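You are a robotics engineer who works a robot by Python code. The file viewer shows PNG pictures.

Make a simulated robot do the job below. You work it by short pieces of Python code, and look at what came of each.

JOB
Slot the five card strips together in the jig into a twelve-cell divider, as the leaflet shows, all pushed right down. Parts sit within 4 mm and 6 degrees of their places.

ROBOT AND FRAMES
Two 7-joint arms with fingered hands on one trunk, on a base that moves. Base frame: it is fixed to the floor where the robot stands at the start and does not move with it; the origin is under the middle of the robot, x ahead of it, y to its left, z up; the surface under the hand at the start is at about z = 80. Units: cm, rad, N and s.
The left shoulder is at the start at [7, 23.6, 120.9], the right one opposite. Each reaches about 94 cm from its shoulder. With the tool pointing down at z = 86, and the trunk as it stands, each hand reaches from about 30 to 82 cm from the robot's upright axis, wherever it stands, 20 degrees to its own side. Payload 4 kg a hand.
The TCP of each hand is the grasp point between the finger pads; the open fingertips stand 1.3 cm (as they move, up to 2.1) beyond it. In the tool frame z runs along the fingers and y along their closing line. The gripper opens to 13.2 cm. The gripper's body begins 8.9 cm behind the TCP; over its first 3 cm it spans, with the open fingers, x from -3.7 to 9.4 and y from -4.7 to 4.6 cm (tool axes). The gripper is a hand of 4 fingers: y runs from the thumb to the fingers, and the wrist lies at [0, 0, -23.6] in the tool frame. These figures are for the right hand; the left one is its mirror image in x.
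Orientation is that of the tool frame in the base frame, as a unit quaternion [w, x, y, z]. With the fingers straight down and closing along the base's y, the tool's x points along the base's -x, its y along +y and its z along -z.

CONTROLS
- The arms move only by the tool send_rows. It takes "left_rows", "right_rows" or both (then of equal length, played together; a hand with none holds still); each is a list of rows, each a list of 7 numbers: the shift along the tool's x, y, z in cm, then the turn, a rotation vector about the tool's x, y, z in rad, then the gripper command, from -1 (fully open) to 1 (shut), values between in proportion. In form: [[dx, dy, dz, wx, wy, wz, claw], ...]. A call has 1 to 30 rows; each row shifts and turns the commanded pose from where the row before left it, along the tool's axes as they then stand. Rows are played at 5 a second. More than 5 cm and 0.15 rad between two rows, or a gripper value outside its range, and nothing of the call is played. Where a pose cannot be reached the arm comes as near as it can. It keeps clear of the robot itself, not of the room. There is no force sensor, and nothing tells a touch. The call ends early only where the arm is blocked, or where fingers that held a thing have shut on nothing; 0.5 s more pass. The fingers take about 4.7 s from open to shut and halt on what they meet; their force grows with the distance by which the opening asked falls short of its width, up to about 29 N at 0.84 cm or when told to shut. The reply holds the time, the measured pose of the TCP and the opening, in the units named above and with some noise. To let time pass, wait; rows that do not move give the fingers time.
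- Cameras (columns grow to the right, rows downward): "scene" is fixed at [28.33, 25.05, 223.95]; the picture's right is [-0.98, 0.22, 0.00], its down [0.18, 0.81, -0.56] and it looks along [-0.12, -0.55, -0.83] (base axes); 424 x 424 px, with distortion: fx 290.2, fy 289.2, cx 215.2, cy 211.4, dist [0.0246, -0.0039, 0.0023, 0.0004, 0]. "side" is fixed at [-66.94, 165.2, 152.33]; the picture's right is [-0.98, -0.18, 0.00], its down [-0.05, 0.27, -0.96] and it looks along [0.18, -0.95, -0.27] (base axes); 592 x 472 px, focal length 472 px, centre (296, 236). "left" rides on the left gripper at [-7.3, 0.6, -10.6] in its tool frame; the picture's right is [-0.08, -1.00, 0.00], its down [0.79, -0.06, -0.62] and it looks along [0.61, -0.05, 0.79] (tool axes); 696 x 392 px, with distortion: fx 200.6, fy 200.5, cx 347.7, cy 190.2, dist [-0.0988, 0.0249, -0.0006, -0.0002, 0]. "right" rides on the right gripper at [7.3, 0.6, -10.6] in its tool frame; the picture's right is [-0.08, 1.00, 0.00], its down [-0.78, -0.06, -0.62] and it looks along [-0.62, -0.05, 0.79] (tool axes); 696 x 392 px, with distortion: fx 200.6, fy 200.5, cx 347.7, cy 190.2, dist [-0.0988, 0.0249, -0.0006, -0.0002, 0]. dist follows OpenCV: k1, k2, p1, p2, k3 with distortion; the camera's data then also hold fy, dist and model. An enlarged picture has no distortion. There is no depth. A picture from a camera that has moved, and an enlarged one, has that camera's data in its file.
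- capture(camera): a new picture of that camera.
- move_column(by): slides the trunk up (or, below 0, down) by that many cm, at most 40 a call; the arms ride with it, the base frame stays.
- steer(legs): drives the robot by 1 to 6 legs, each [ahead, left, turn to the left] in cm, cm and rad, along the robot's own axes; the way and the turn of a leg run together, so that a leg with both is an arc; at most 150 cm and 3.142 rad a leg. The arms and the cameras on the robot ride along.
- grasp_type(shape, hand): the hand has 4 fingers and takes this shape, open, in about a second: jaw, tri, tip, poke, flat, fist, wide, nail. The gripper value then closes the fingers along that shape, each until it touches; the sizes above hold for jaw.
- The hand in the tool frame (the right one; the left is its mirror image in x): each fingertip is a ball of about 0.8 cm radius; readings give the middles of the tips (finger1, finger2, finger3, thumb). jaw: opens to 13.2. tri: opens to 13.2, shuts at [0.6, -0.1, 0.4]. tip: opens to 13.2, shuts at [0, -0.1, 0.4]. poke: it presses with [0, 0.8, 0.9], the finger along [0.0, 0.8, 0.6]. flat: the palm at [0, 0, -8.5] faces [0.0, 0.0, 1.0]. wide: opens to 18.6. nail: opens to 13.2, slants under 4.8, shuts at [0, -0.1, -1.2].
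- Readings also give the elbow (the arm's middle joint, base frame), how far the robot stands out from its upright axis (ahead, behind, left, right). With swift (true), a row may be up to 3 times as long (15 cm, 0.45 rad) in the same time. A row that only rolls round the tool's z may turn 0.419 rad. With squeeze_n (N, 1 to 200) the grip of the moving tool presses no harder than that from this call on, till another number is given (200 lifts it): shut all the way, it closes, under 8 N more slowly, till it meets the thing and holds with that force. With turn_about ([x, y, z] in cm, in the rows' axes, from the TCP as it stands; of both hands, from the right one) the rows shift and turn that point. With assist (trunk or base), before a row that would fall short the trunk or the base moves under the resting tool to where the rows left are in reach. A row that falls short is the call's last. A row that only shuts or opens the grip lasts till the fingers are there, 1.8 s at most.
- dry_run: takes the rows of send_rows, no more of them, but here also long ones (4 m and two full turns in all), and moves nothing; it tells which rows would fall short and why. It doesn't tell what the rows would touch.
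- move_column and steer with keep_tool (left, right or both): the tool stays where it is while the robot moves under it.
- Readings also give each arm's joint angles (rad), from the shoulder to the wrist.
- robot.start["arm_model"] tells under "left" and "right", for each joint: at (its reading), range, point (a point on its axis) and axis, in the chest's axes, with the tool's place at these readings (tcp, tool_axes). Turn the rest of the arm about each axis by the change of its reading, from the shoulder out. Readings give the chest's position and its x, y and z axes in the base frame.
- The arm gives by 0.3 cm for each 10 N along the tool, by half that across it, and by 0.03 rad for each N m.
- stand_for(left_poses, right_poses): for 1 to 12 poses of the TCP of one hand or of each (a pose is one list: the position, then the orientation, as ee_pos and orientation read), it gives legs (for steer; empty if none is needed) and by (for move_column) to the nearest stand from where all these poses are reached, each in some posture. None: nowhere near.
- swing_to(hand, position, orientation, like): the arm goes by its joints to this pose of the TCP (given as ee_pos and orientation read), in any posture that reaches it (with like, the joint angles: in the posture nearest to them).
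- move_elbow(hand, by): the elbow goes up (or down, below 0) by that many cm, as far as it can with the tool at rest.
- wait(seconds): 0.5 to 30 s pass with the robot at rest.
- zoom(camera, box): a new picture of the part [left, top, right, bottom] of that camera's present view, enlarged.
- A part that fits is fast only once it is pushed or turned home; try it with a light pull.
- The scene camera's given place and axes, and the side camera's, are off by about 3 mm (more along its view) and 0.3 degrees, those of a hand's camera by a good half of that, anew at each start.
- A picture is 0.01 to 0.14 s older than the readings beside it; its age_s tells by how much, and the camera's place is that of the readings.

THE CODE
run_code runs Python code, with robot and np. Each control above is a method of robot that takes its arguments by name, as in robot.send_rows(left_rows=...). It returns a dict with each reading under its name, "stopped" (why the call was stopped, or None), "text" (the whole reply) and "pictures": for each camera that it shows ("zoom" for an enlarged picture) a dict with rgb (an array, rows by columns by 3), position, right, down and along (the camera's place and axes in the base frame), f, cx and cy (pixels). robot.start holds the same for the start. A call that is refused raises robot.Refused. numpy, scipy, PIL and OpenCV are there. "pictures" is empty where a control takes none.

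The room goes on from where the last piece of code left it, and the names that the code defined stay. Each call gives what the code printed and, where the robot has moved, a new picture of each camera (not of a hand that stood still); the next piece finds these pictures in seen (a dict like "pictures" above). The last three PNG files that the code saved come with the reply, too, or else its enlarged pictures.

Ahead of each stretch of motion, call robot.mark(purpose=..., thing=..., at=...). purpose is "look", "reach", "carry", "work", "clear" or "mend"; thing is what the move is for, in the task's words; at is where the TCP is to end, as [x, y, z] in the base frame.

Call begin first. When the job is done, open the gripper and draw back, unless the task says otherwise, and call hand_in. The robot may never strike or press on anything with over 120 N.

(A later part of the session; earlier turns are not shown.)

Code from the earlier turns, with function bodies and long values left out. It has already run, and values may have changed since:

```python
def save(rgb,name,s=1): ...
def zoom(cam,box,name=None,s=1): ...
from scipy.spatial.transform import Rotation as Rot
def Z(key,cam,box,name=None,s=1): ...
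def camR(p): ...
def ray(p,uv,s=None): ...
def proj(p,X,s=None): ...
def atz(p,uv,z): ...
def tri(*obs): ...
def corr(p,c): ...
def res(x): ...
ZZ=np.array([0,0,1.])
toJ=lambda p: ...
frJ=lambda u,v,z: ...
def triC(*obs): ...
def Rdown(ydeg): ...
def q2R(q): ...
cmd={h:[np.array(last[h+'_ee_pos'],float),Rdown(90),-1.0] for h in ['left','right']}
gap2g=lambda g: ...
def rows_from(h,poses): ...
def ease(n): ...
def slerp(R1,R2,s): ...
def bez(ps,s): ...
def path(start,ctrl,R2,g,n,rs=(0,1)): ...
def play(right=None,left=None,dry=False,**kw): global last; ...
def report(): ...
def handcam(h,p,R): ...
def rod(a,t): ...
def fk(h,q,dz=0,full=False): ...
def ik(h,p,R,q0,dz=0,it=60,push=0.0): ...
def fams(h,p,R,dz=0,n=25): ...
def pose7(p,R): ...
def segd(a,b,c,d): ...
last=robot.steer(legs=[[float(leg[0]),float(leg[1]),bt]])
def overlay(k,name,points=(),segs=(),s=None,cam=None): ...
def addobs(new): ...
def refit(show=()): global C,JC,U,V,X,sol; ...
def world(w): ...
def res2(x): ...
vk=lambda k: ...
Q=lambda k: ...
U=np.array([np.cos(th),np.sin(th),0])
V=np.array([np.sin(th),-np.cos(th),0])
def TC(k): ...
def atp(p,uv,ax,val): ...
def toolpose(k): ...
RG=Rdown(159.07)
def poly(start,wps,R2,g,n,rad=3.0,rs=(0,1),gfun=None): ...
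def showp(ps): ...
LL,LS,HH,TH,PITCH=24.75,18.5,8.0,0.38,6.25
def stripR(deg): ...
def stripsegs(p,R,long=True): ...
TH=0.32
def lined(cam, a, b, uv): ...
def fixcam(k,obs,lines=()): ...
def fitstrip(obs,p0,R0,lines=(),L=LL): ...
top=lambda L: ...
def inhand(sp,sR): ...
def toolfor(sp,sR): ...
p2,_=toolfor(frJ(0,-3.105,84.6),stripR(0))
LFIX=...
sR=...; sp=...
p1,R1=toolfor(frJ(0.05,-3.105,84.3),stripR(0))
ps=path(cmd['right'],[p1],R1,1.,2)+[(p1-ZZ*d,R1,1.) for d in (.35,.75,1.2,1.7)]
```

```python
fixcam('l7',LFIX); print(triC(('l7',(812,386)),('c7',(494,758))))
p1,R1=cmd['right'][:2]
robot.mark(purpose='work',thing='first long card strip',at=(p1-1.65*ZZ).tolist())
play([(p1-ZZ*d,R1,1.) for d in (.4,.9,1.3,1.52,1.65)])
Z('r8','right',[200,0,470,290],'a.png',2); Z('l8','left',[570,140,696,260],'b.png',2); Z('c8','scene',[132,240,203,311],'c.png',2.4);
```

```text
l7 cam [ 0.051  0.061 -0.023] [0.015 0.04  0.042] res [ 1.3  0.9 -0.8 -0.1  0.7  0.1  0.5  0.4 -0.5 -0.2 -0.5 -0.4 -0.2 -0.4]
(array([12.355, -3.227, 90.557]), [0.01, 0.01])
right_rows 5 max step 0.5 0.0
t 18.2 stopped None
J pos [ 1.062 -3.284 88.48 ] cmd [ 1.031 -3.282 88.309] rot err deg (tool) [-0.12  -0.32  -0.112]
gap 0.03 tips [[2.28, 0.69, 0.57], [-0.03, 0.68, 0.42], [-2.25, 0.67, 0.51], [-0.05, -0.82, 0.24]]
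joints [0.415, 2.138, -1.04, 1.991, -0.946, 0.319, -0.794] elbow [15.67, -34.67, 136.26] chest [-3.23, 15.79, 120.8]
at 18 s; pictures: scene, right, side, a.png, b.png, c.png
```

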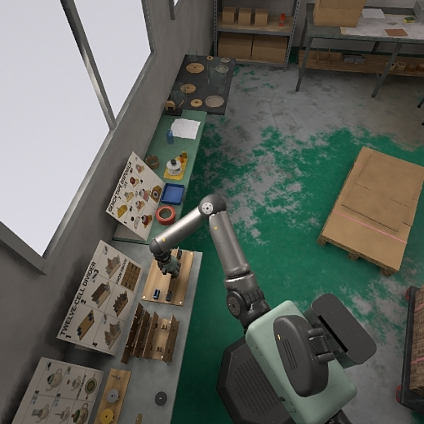

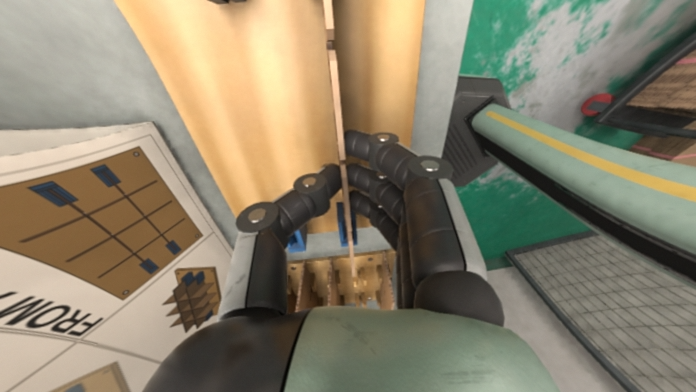

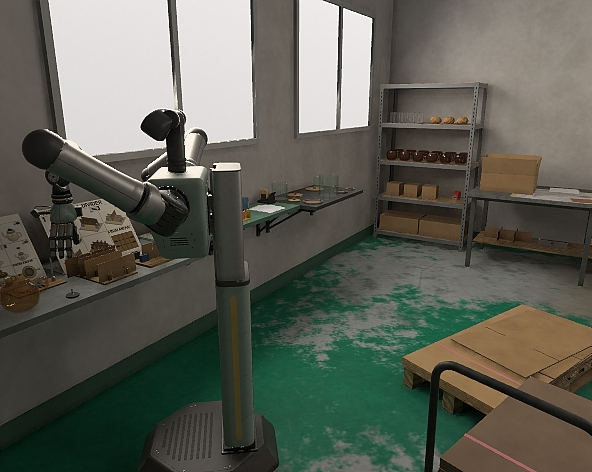

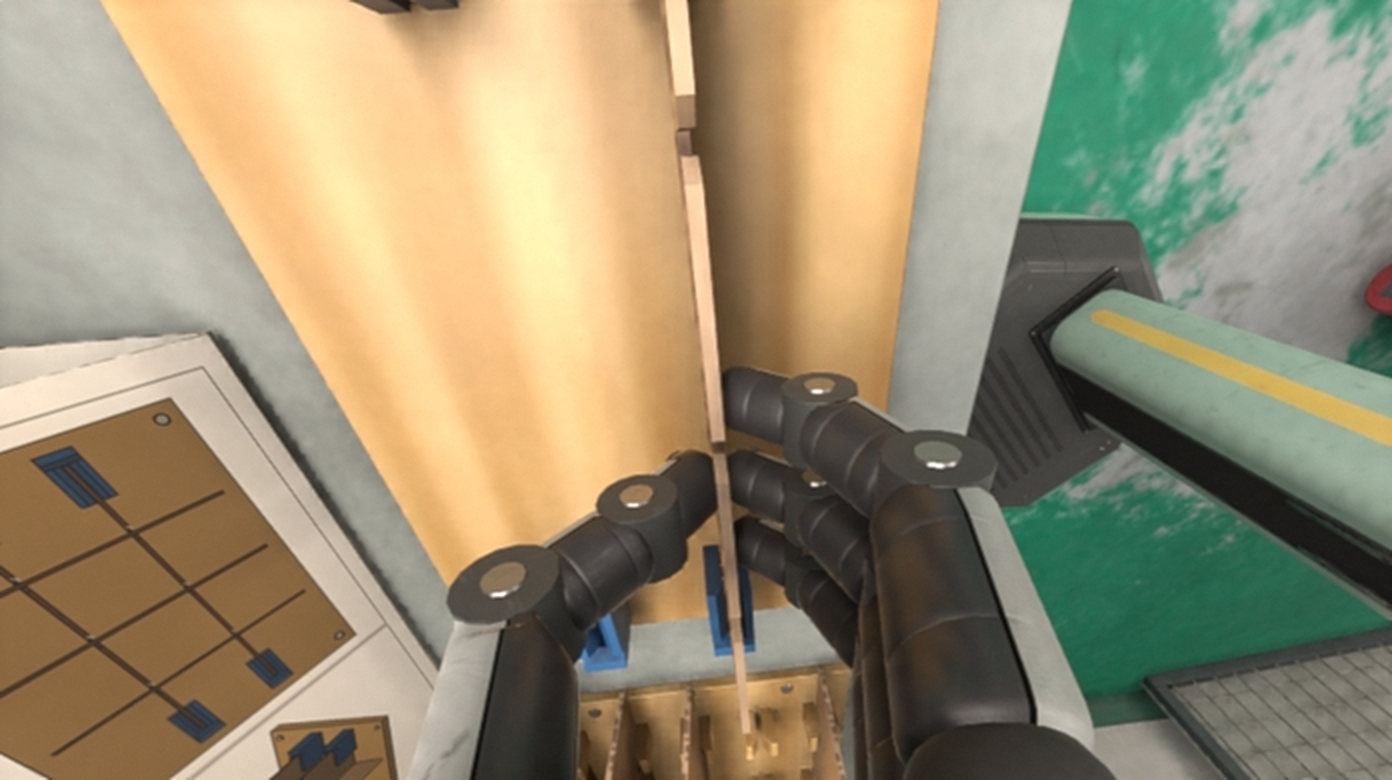

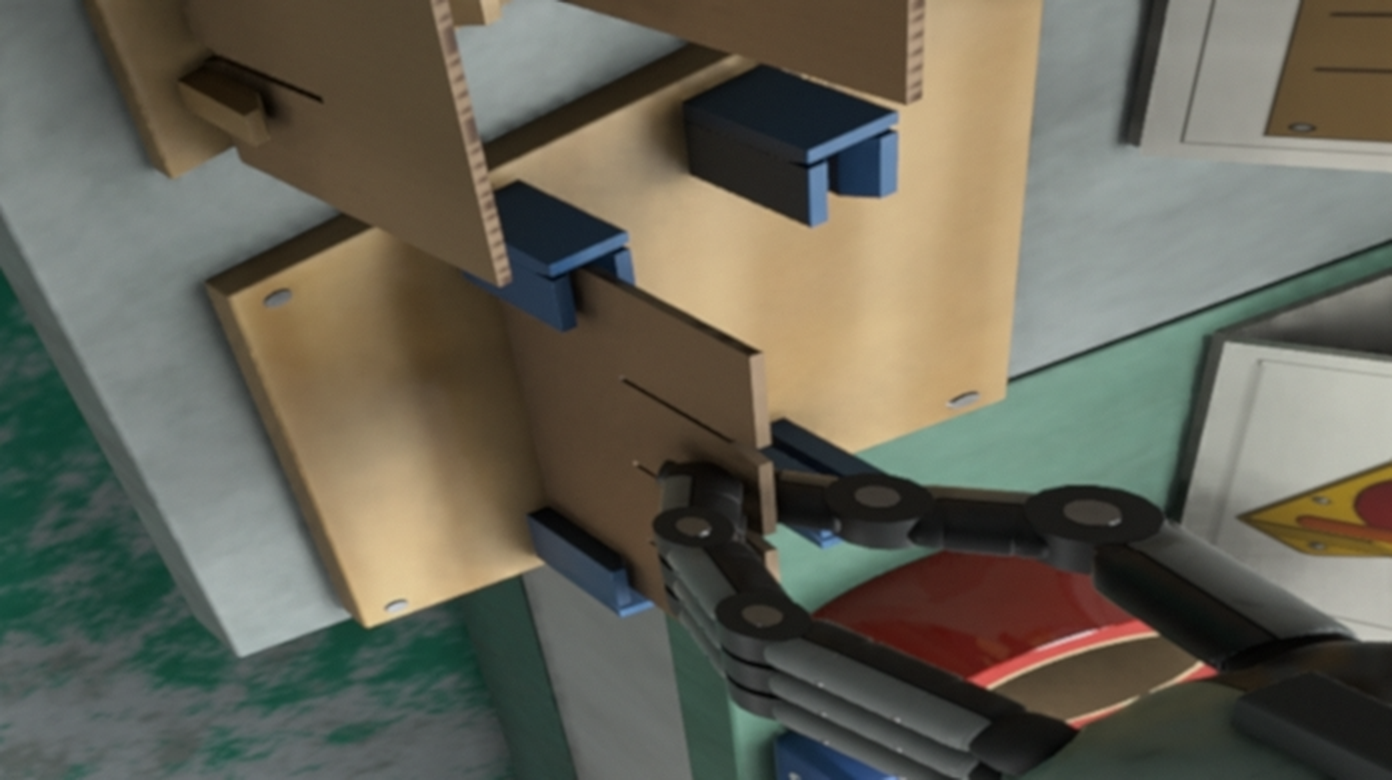

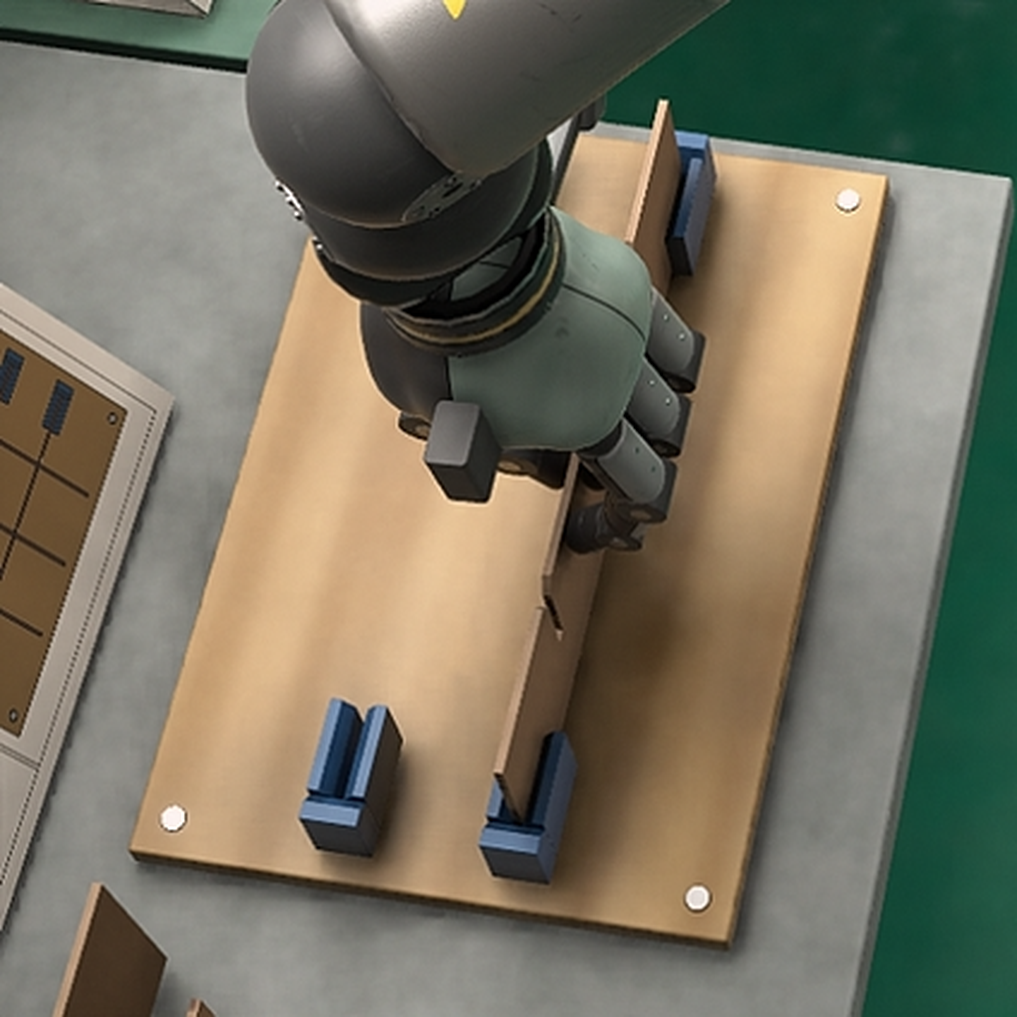

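```python
fixcam('l8',LFIX); print(triC(('l8',(756,352)),('c8',(499,775))))
def atJ(k,uv,ax,val):
    o,d=ray(Q(k),uv); o=toJ(o); d=np.array([d@U,d@V,d[2]]); return o+d*(val-o[ax])/d[ax]
print(atJ('c8',(664,101),0,-12.37))
print('H',triC(('l5',(689,283)),('c5',(482,798))),triC(('l5',(995,466)),('c5',(468,724))),triC(('l6',(607,268)),('c6',(510,817))),triC(('l6',(924,429)),('c6',(475,738))))
print('S1 bottom',atJ('s3',(530,862),1,-8.13),atJ('s3',(988,694),1,-8.13),atJ('s3',(495,624),1,-8.13),atJ('s3',(956,476),1,-8.13))
print('leaflet top',triC(('scene_all',(226,504)),('side_all',(174,194))),'bottom',triC(('scene_all',(459,577)),('side_all',(305,489))))
Z('l8b','left',[575,175,630,225],'a.png',2); Z('s8','side',[125,235,175,275],'b.png',2);
```

```text
l8 cam [ 0.079  0.053 -0.027] [0.014 0.018 0.028] res [ 1.4  1.  -0.7 -0.1  0.6  0.1  0.7  0.4 -0.5 -0.2 -0.4 -0.4 -0.3 -0.4]
(array([12.446, -3.176, 89.107]), [0.04, 0.04])
[-12.37   -3.182  89.168]
H (array([12.438, -2.245, 86.352]), [0.0, 0.0]) (array([12.531, -2.971, 94.224]), [0.01, 0.01]) (array([12.489, -2.975, 84.853]), [0.02, 0.02]) (array([12.482, -2.949, 92.742]), [0.01, 0.01])
S1 bottom [39.06  -8.13  80.529] [20.453 -8.13  80.577] [39.277 -8.13  88.799] [20.896 -8.13  88.747]
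leaflet top (array([ 39.507,  29.647, 106.491]), [0.03, 0.03]) bottom (array([39.889, 14.604, 80.648]), [0.06, 0.06])
at 18 s; pictures: a.png, b.png
```

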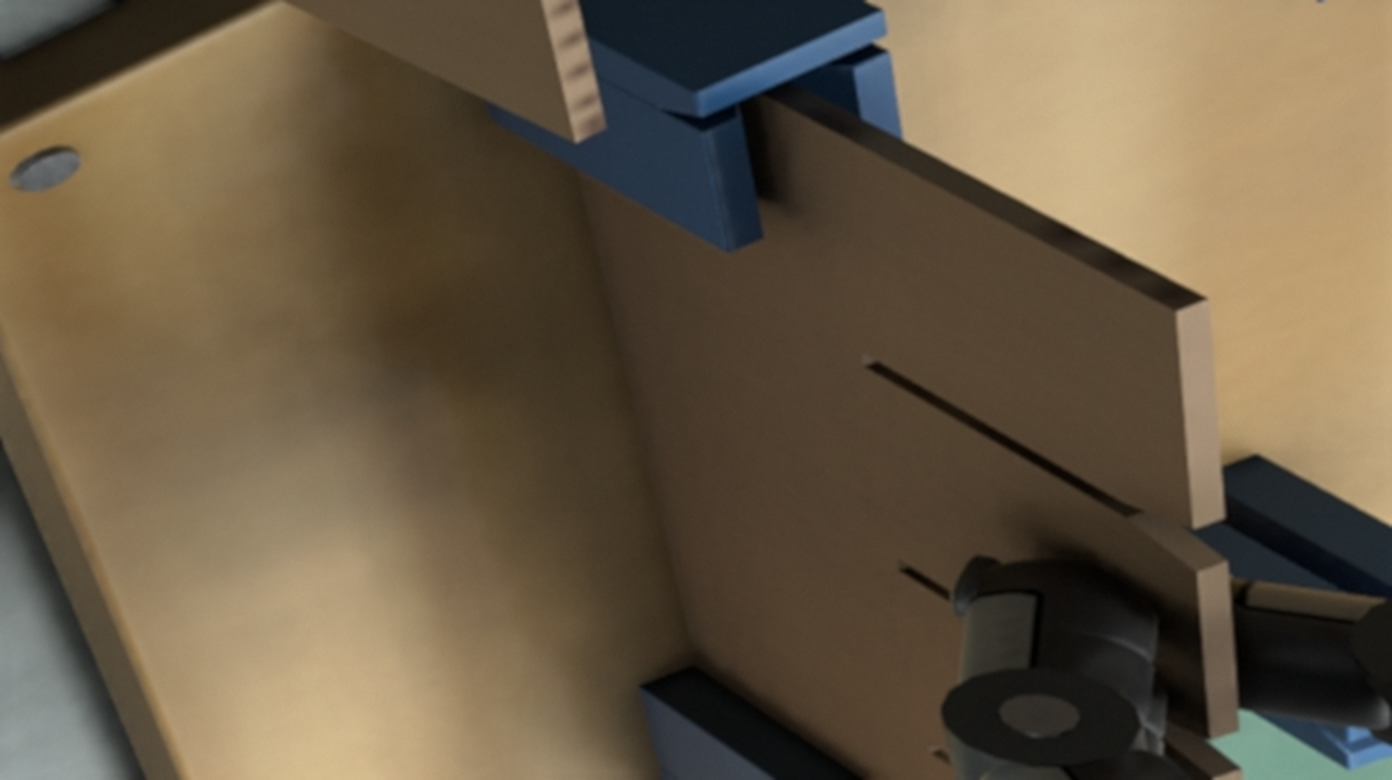

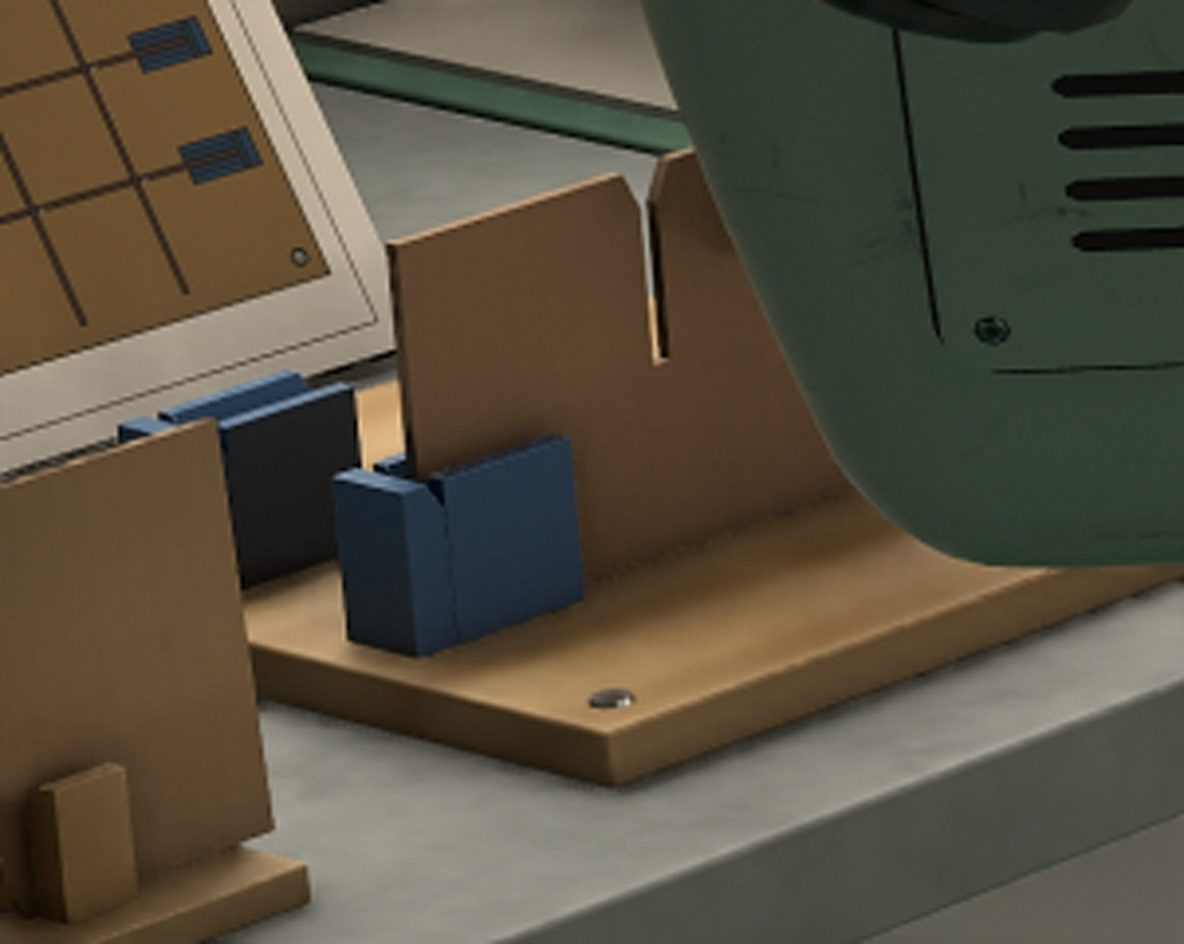

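```python
HH=7.93
RT=RG@Rot.from_rotvec(np.radians([-5.5,0,.15])).as_matrix()
c=toJ(cmd['right'][0]); go=gap2g(1.7)
g=frJ(31.2,8.70,88.1)
rel=[(cmd['right'][0],cmd['right'][1],go)]
ps=poly(cmd['right'],[frJ(c[0],c[1],94),frJ(31.2,8.70,94),g],RT,go,22,rad=[3.3,2.2],rs=(.25,.75))
play(rel+ps,dry=True)
robot.mark(purpose='clear',thing='first long card strip',at=cmd['right'][0].tolist())
play(rel)
robot.mark(purpose='reach',thing='second long card strip',at=g.tolist())
play(ps)
Z('r9','right',[200,0,470,290],'a.png',2); Z('l9','left',[570,40,696,260],'b.png',2);
```

```text
right_rows 23 max step 3.55 0.002
every row is in reach
right fingertips at the last pose, as now bent (base frame): [[57.2, -12.3, 87.7], [58.0, -10.2, 87.8], [58.9, -8.0, 87.8], [59.5, -10.7, 87.8]]
right_rows 1 max step 0.0 0.0
t 19.6 stopped None
J pos [ 1.008 -3.285 88.38 ] cmd [ 1.031 -3.282 88.309] rot err deg (tool) [-0.214 -0.385 -0.116]
gap 1.77 tips [[2.31, 1.68, 0.52], [0.03, 1.68, 0.47], [-2.28, 1.7, 0.48], [0.03, -1.81, 0.25]]
joints [0.414, 2.133, -1.042, 1.991, -0.944, 0.318, -0.794] elbow [15.69, -34.9, 136.29] chest [-3.2, 15.75, 120.79]
right_rows 22 max step 3.55 0.002
t 24.2 stopped None
J pos [31.198  8.62  88.15 ] cmd [31.2  8.7 88.1] rot err deg (tool) [ 0.027  0.274 -0.102]
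gap 1.76 tips [[2.31, 1.68, 0.52], [0.03, 1.68, 0.47], [-2.28, 1.7, 0.48], [0.03, -1.81, 0.25]]
joints [-0.85, 2.3, 0.326, 1.644, -0.904, 0.499, -0.237] elbow [37.43, -21.49, 134.21] chest [-2.96, 15.82, 120.8]
at 24 s; pictures: scene, right, side, a.png, b.png
```

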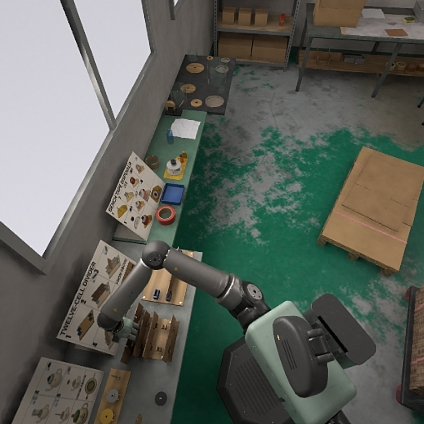

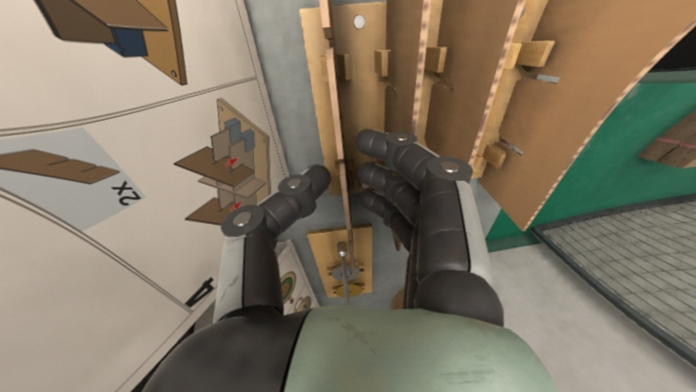

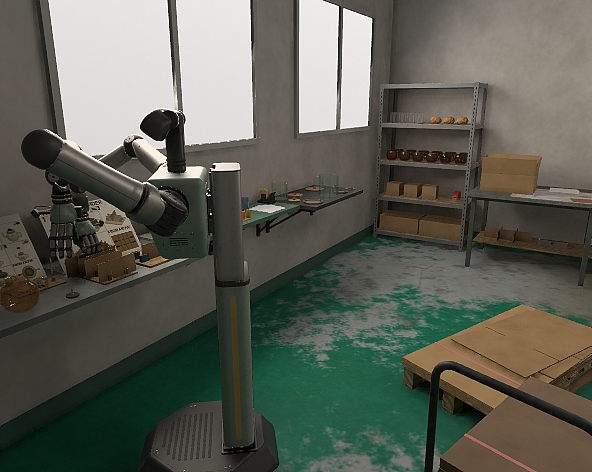

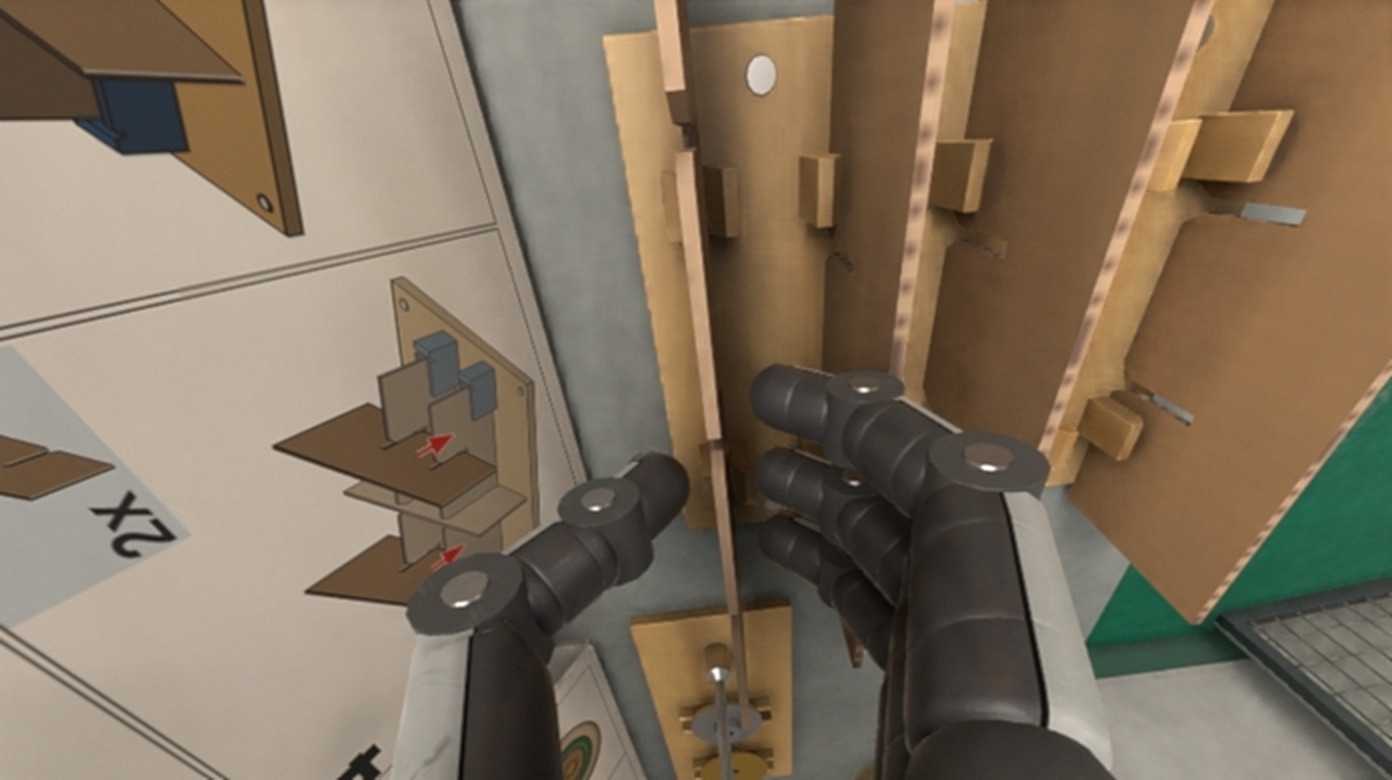

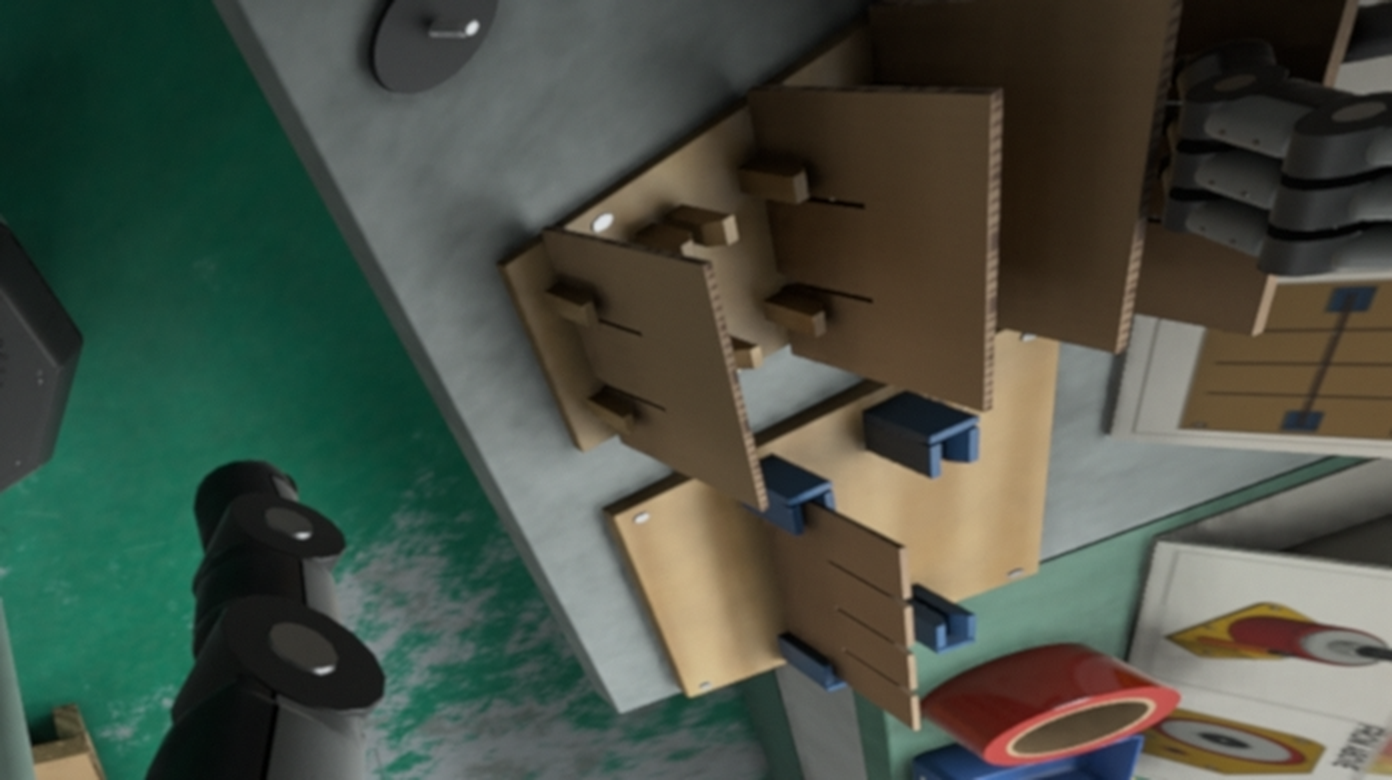

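```python
play([(cmd['right'][0],RT,1.0)])
assert last['stopped'] is None
robot.mark(purpose='carry',thing='second long card strip',at=frJ(1.05,2.93,88.35).tolist())
ps=poly(cmd['right'],[frJ(31.2,8.7,94.3),frJ(7.5,8.2,94.2),frJ(1.05,2.93,93.8),frJ(1.05,2.93,92.6)],RT,1.0,22,rad=[3,3,1.5])
play(ps)
def look(n):
    Z('r'+n,'right',[200,0,470,290],'a.png',2); Z('l'+n,'left',[570,140,696,260],'b.png',2); Z('c'+n,'scene',[132,240,203,311],'c.png',2.4)
look('10')
```

```text
right_rows 1 max step 0.0 0.0
t 25.9 stopped None
J pos [31.305  8.761 88.27 ] cmd [31.2  8.7 88.1] rot err deg (tool) [-0.067  0.209 -0.105]
gap 0.01 tips [[2.37, 0.59, 0.39], [-0.01, 0.6, 0.59], [-2.28, 0.58, 0.58], [0.02, -0.84, 0.3]]
joints [-0.852, 2.3, 0.326, 1.644, -0.904, 0.501, -0.236] elbow [37.7, -21.77, 134.34] chest [-2.97, 15.83, 120.8]
right_rows 22 max step 2.99 0.0
t 30.8 stopped None
J pos [ 1.024  3.017 92.62 ] cmd [ 1.05  2.93 92.6 ] rot err deg (tool) [-0.002  0.115 -0.109]
gap 0.01 tips [[2.37, 0.67, 0.47], [-0.01, 0.6, 0.59], [-2.28, 0.58, 0.58], [0.02, -0.84, 0.3]]
joints [0.255, 2.103, -0.794, 1.777, -1.061, 0.468, -0.866] elbow [18.69, -34.5, 136.67] chest [-3.06, 15.78, 120.75]
at 31 s; pictures: scene, right, side, a.png, b.png, c.png
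```

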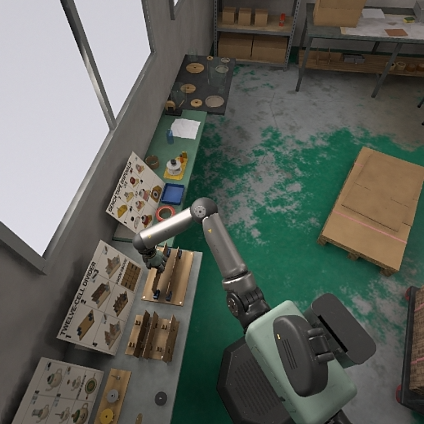

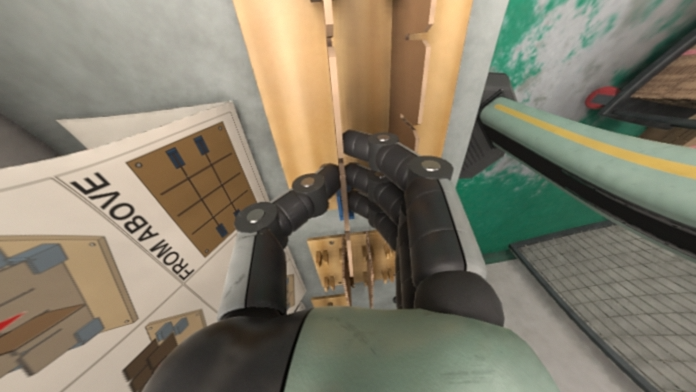

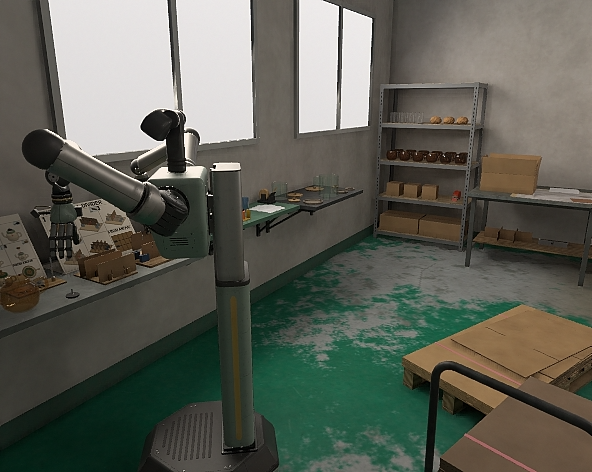

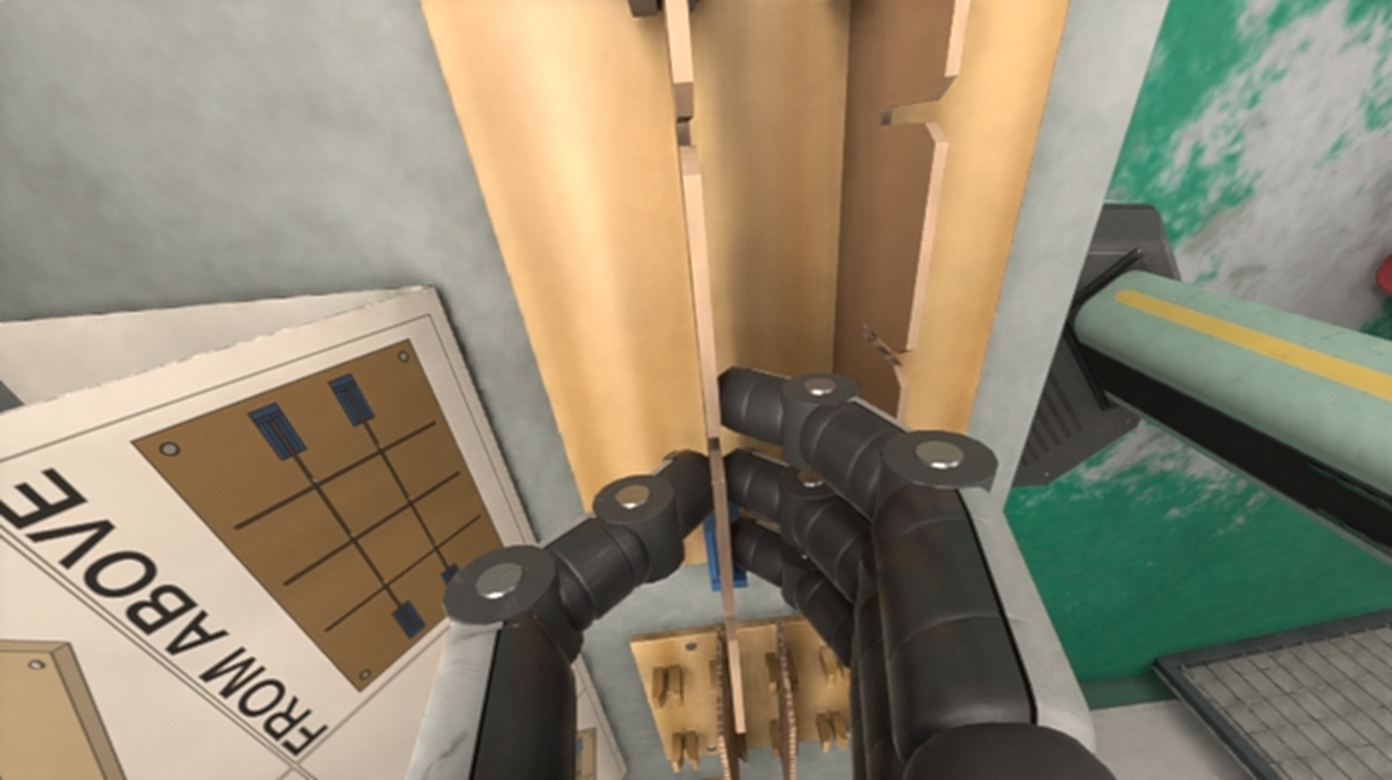

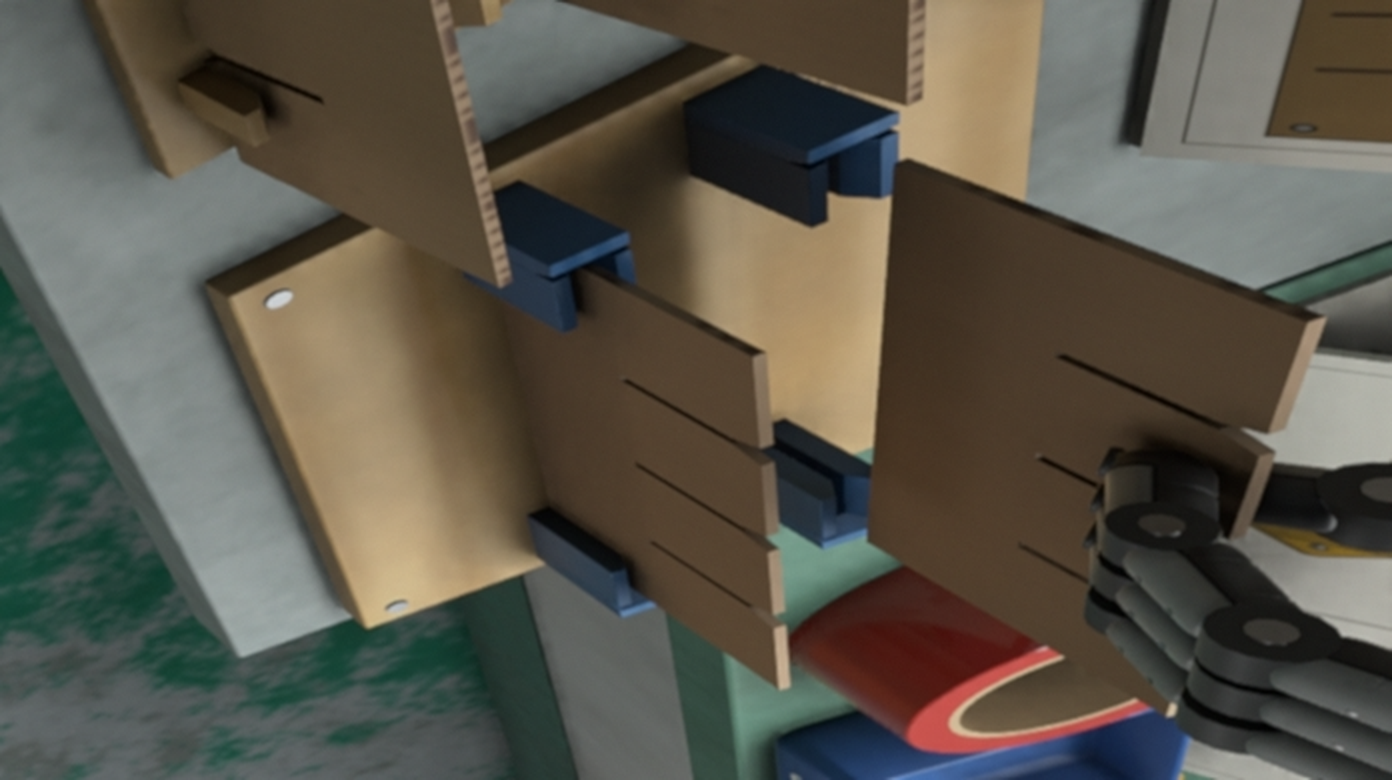

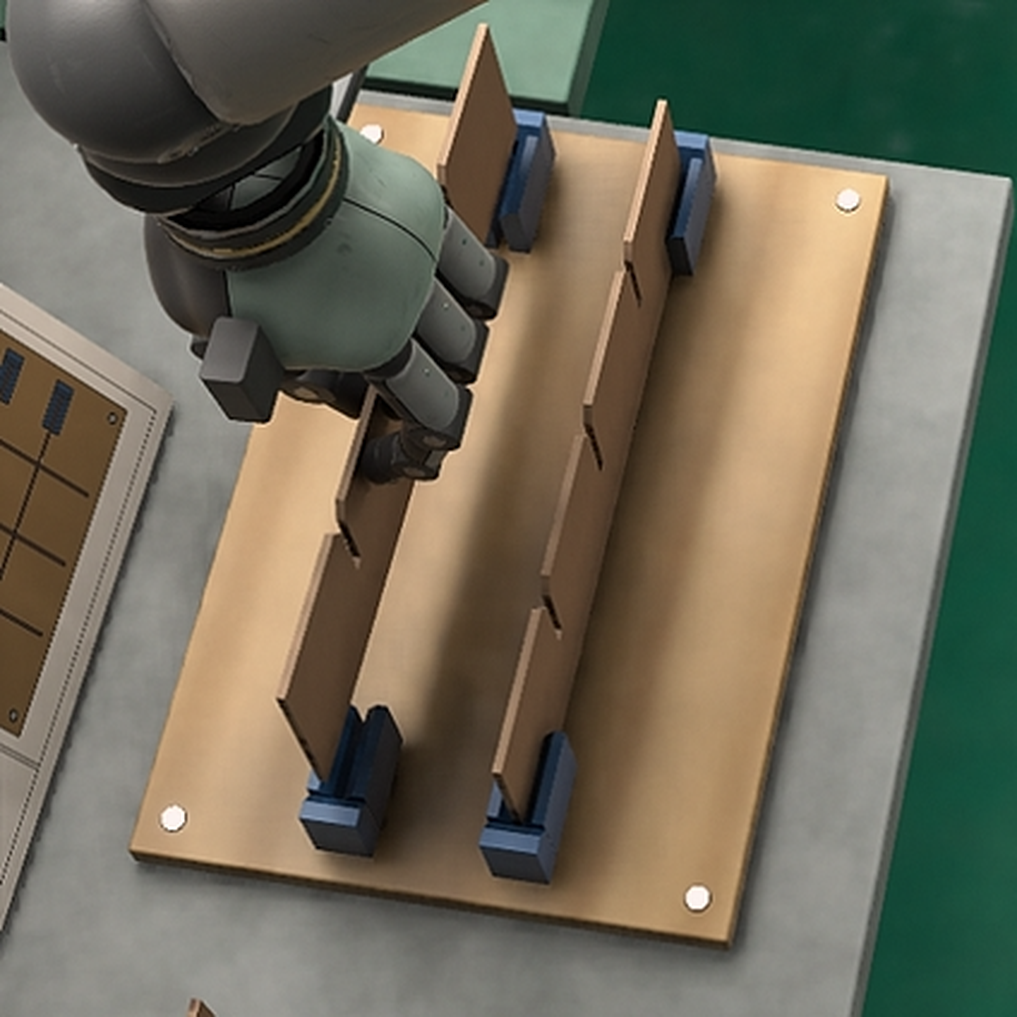

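```python
fixcam('l10',[('J2',(278,298.5)),('J4',(397.5,606.5)),('S1b',(505,283)),('S2b',(914,102)),('C4',(368,628))])
sp,sR=fitstrip([('l10',(LL/2,0,0),(903,161)),('l10',(LL/2,0,HH),(1316,318)),('l10',(-LL/2,TH/2,0),(867,540)),('c10',(LL/2,0,HH),(281,698)),('c10',(LL/2,0,0),(323,780)),('c10',(-LL/2,0,HH),(483,25))],frJ(0,3,86),stripR(0))
hp,hR=inhand(sp,sR)
print(triC(('l10',(759,353)),('c10',(497,774))),triC(('l10',(784,687)),('c10',(663,101))))
```

```text
l10 cam [ 0.077  0.051 -0.034] [0.023 0.016 0.049] res [ 0.5  0.1 -0.7 -0.4  0.6  0.6 -0.3 -0.1  0.1 -0.1]
bottom centre [ 0.002  3.174 85.312] roll,pitch,yaw [-0.019 -0.427 -1.035] sd [0.019 0.03  0.025] [0.16  0.094 0.084]
res [-0.  -0.3 -0.3  1.1 -0.3  0.4 -1.  -0.  -0.4  0.6 -0.5 -0.4]
corners [[12.37, 3.4, 85.4], [-12.37, 2.95, 85.22], [12.32, 3.39, 93.33], [-12.43, 2.95, 93.15]]
strip in hand [ 1.047 -0.944  7.231] [ 5.518 -0.478  0.901]
(array([12.429, -3.133, 89.148]), [0.02, 0.02]) (array([-12.361,  -3.129,  89.168]), [0.02, 0.02])
at 31 s; pictures: none, as the robot has not moved
```

```python
p1,R1=toolfor(frJ(0.0,3.115,84.8),stripR(0))
ps=path(cmd['right'],[p1],R1,1.,3)+[(p1-ZZ*d,R1,1.) for d in (.35,.75,1.2,1.8,2.5,3.1,3.5,3.72,3.8)]
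robot.mark(purpose='carry',thing='second long card strip',at=ps[-1][0].tolist())
play(ps); look('11')
```

```text
right_rows 12 max step 0.7 0.009
t 33.4 stopped None
J pos [ 1.169  2.918 88.51 ] cmd [ 1.098  2.854 88.28 ] rot err deg (tool) [ 0.103  0.116 -0.082]
gap 0.01 tips [[2.37, 0.67, 0.47], [0.01, 0.61, 0.44], [-2.28, 0.58, 0.58], [0.02, -0.84, 0.3]]
joints [0.225, 2.032, -0.827, 1.763, -1.012, 0.393, -0.864] elbow [20.15, -34.73, 134.61] chest [-3.19, 15.84, 120.84]
at 33 s; pictures: scene, right, side, a.png, b.png, c.png
```

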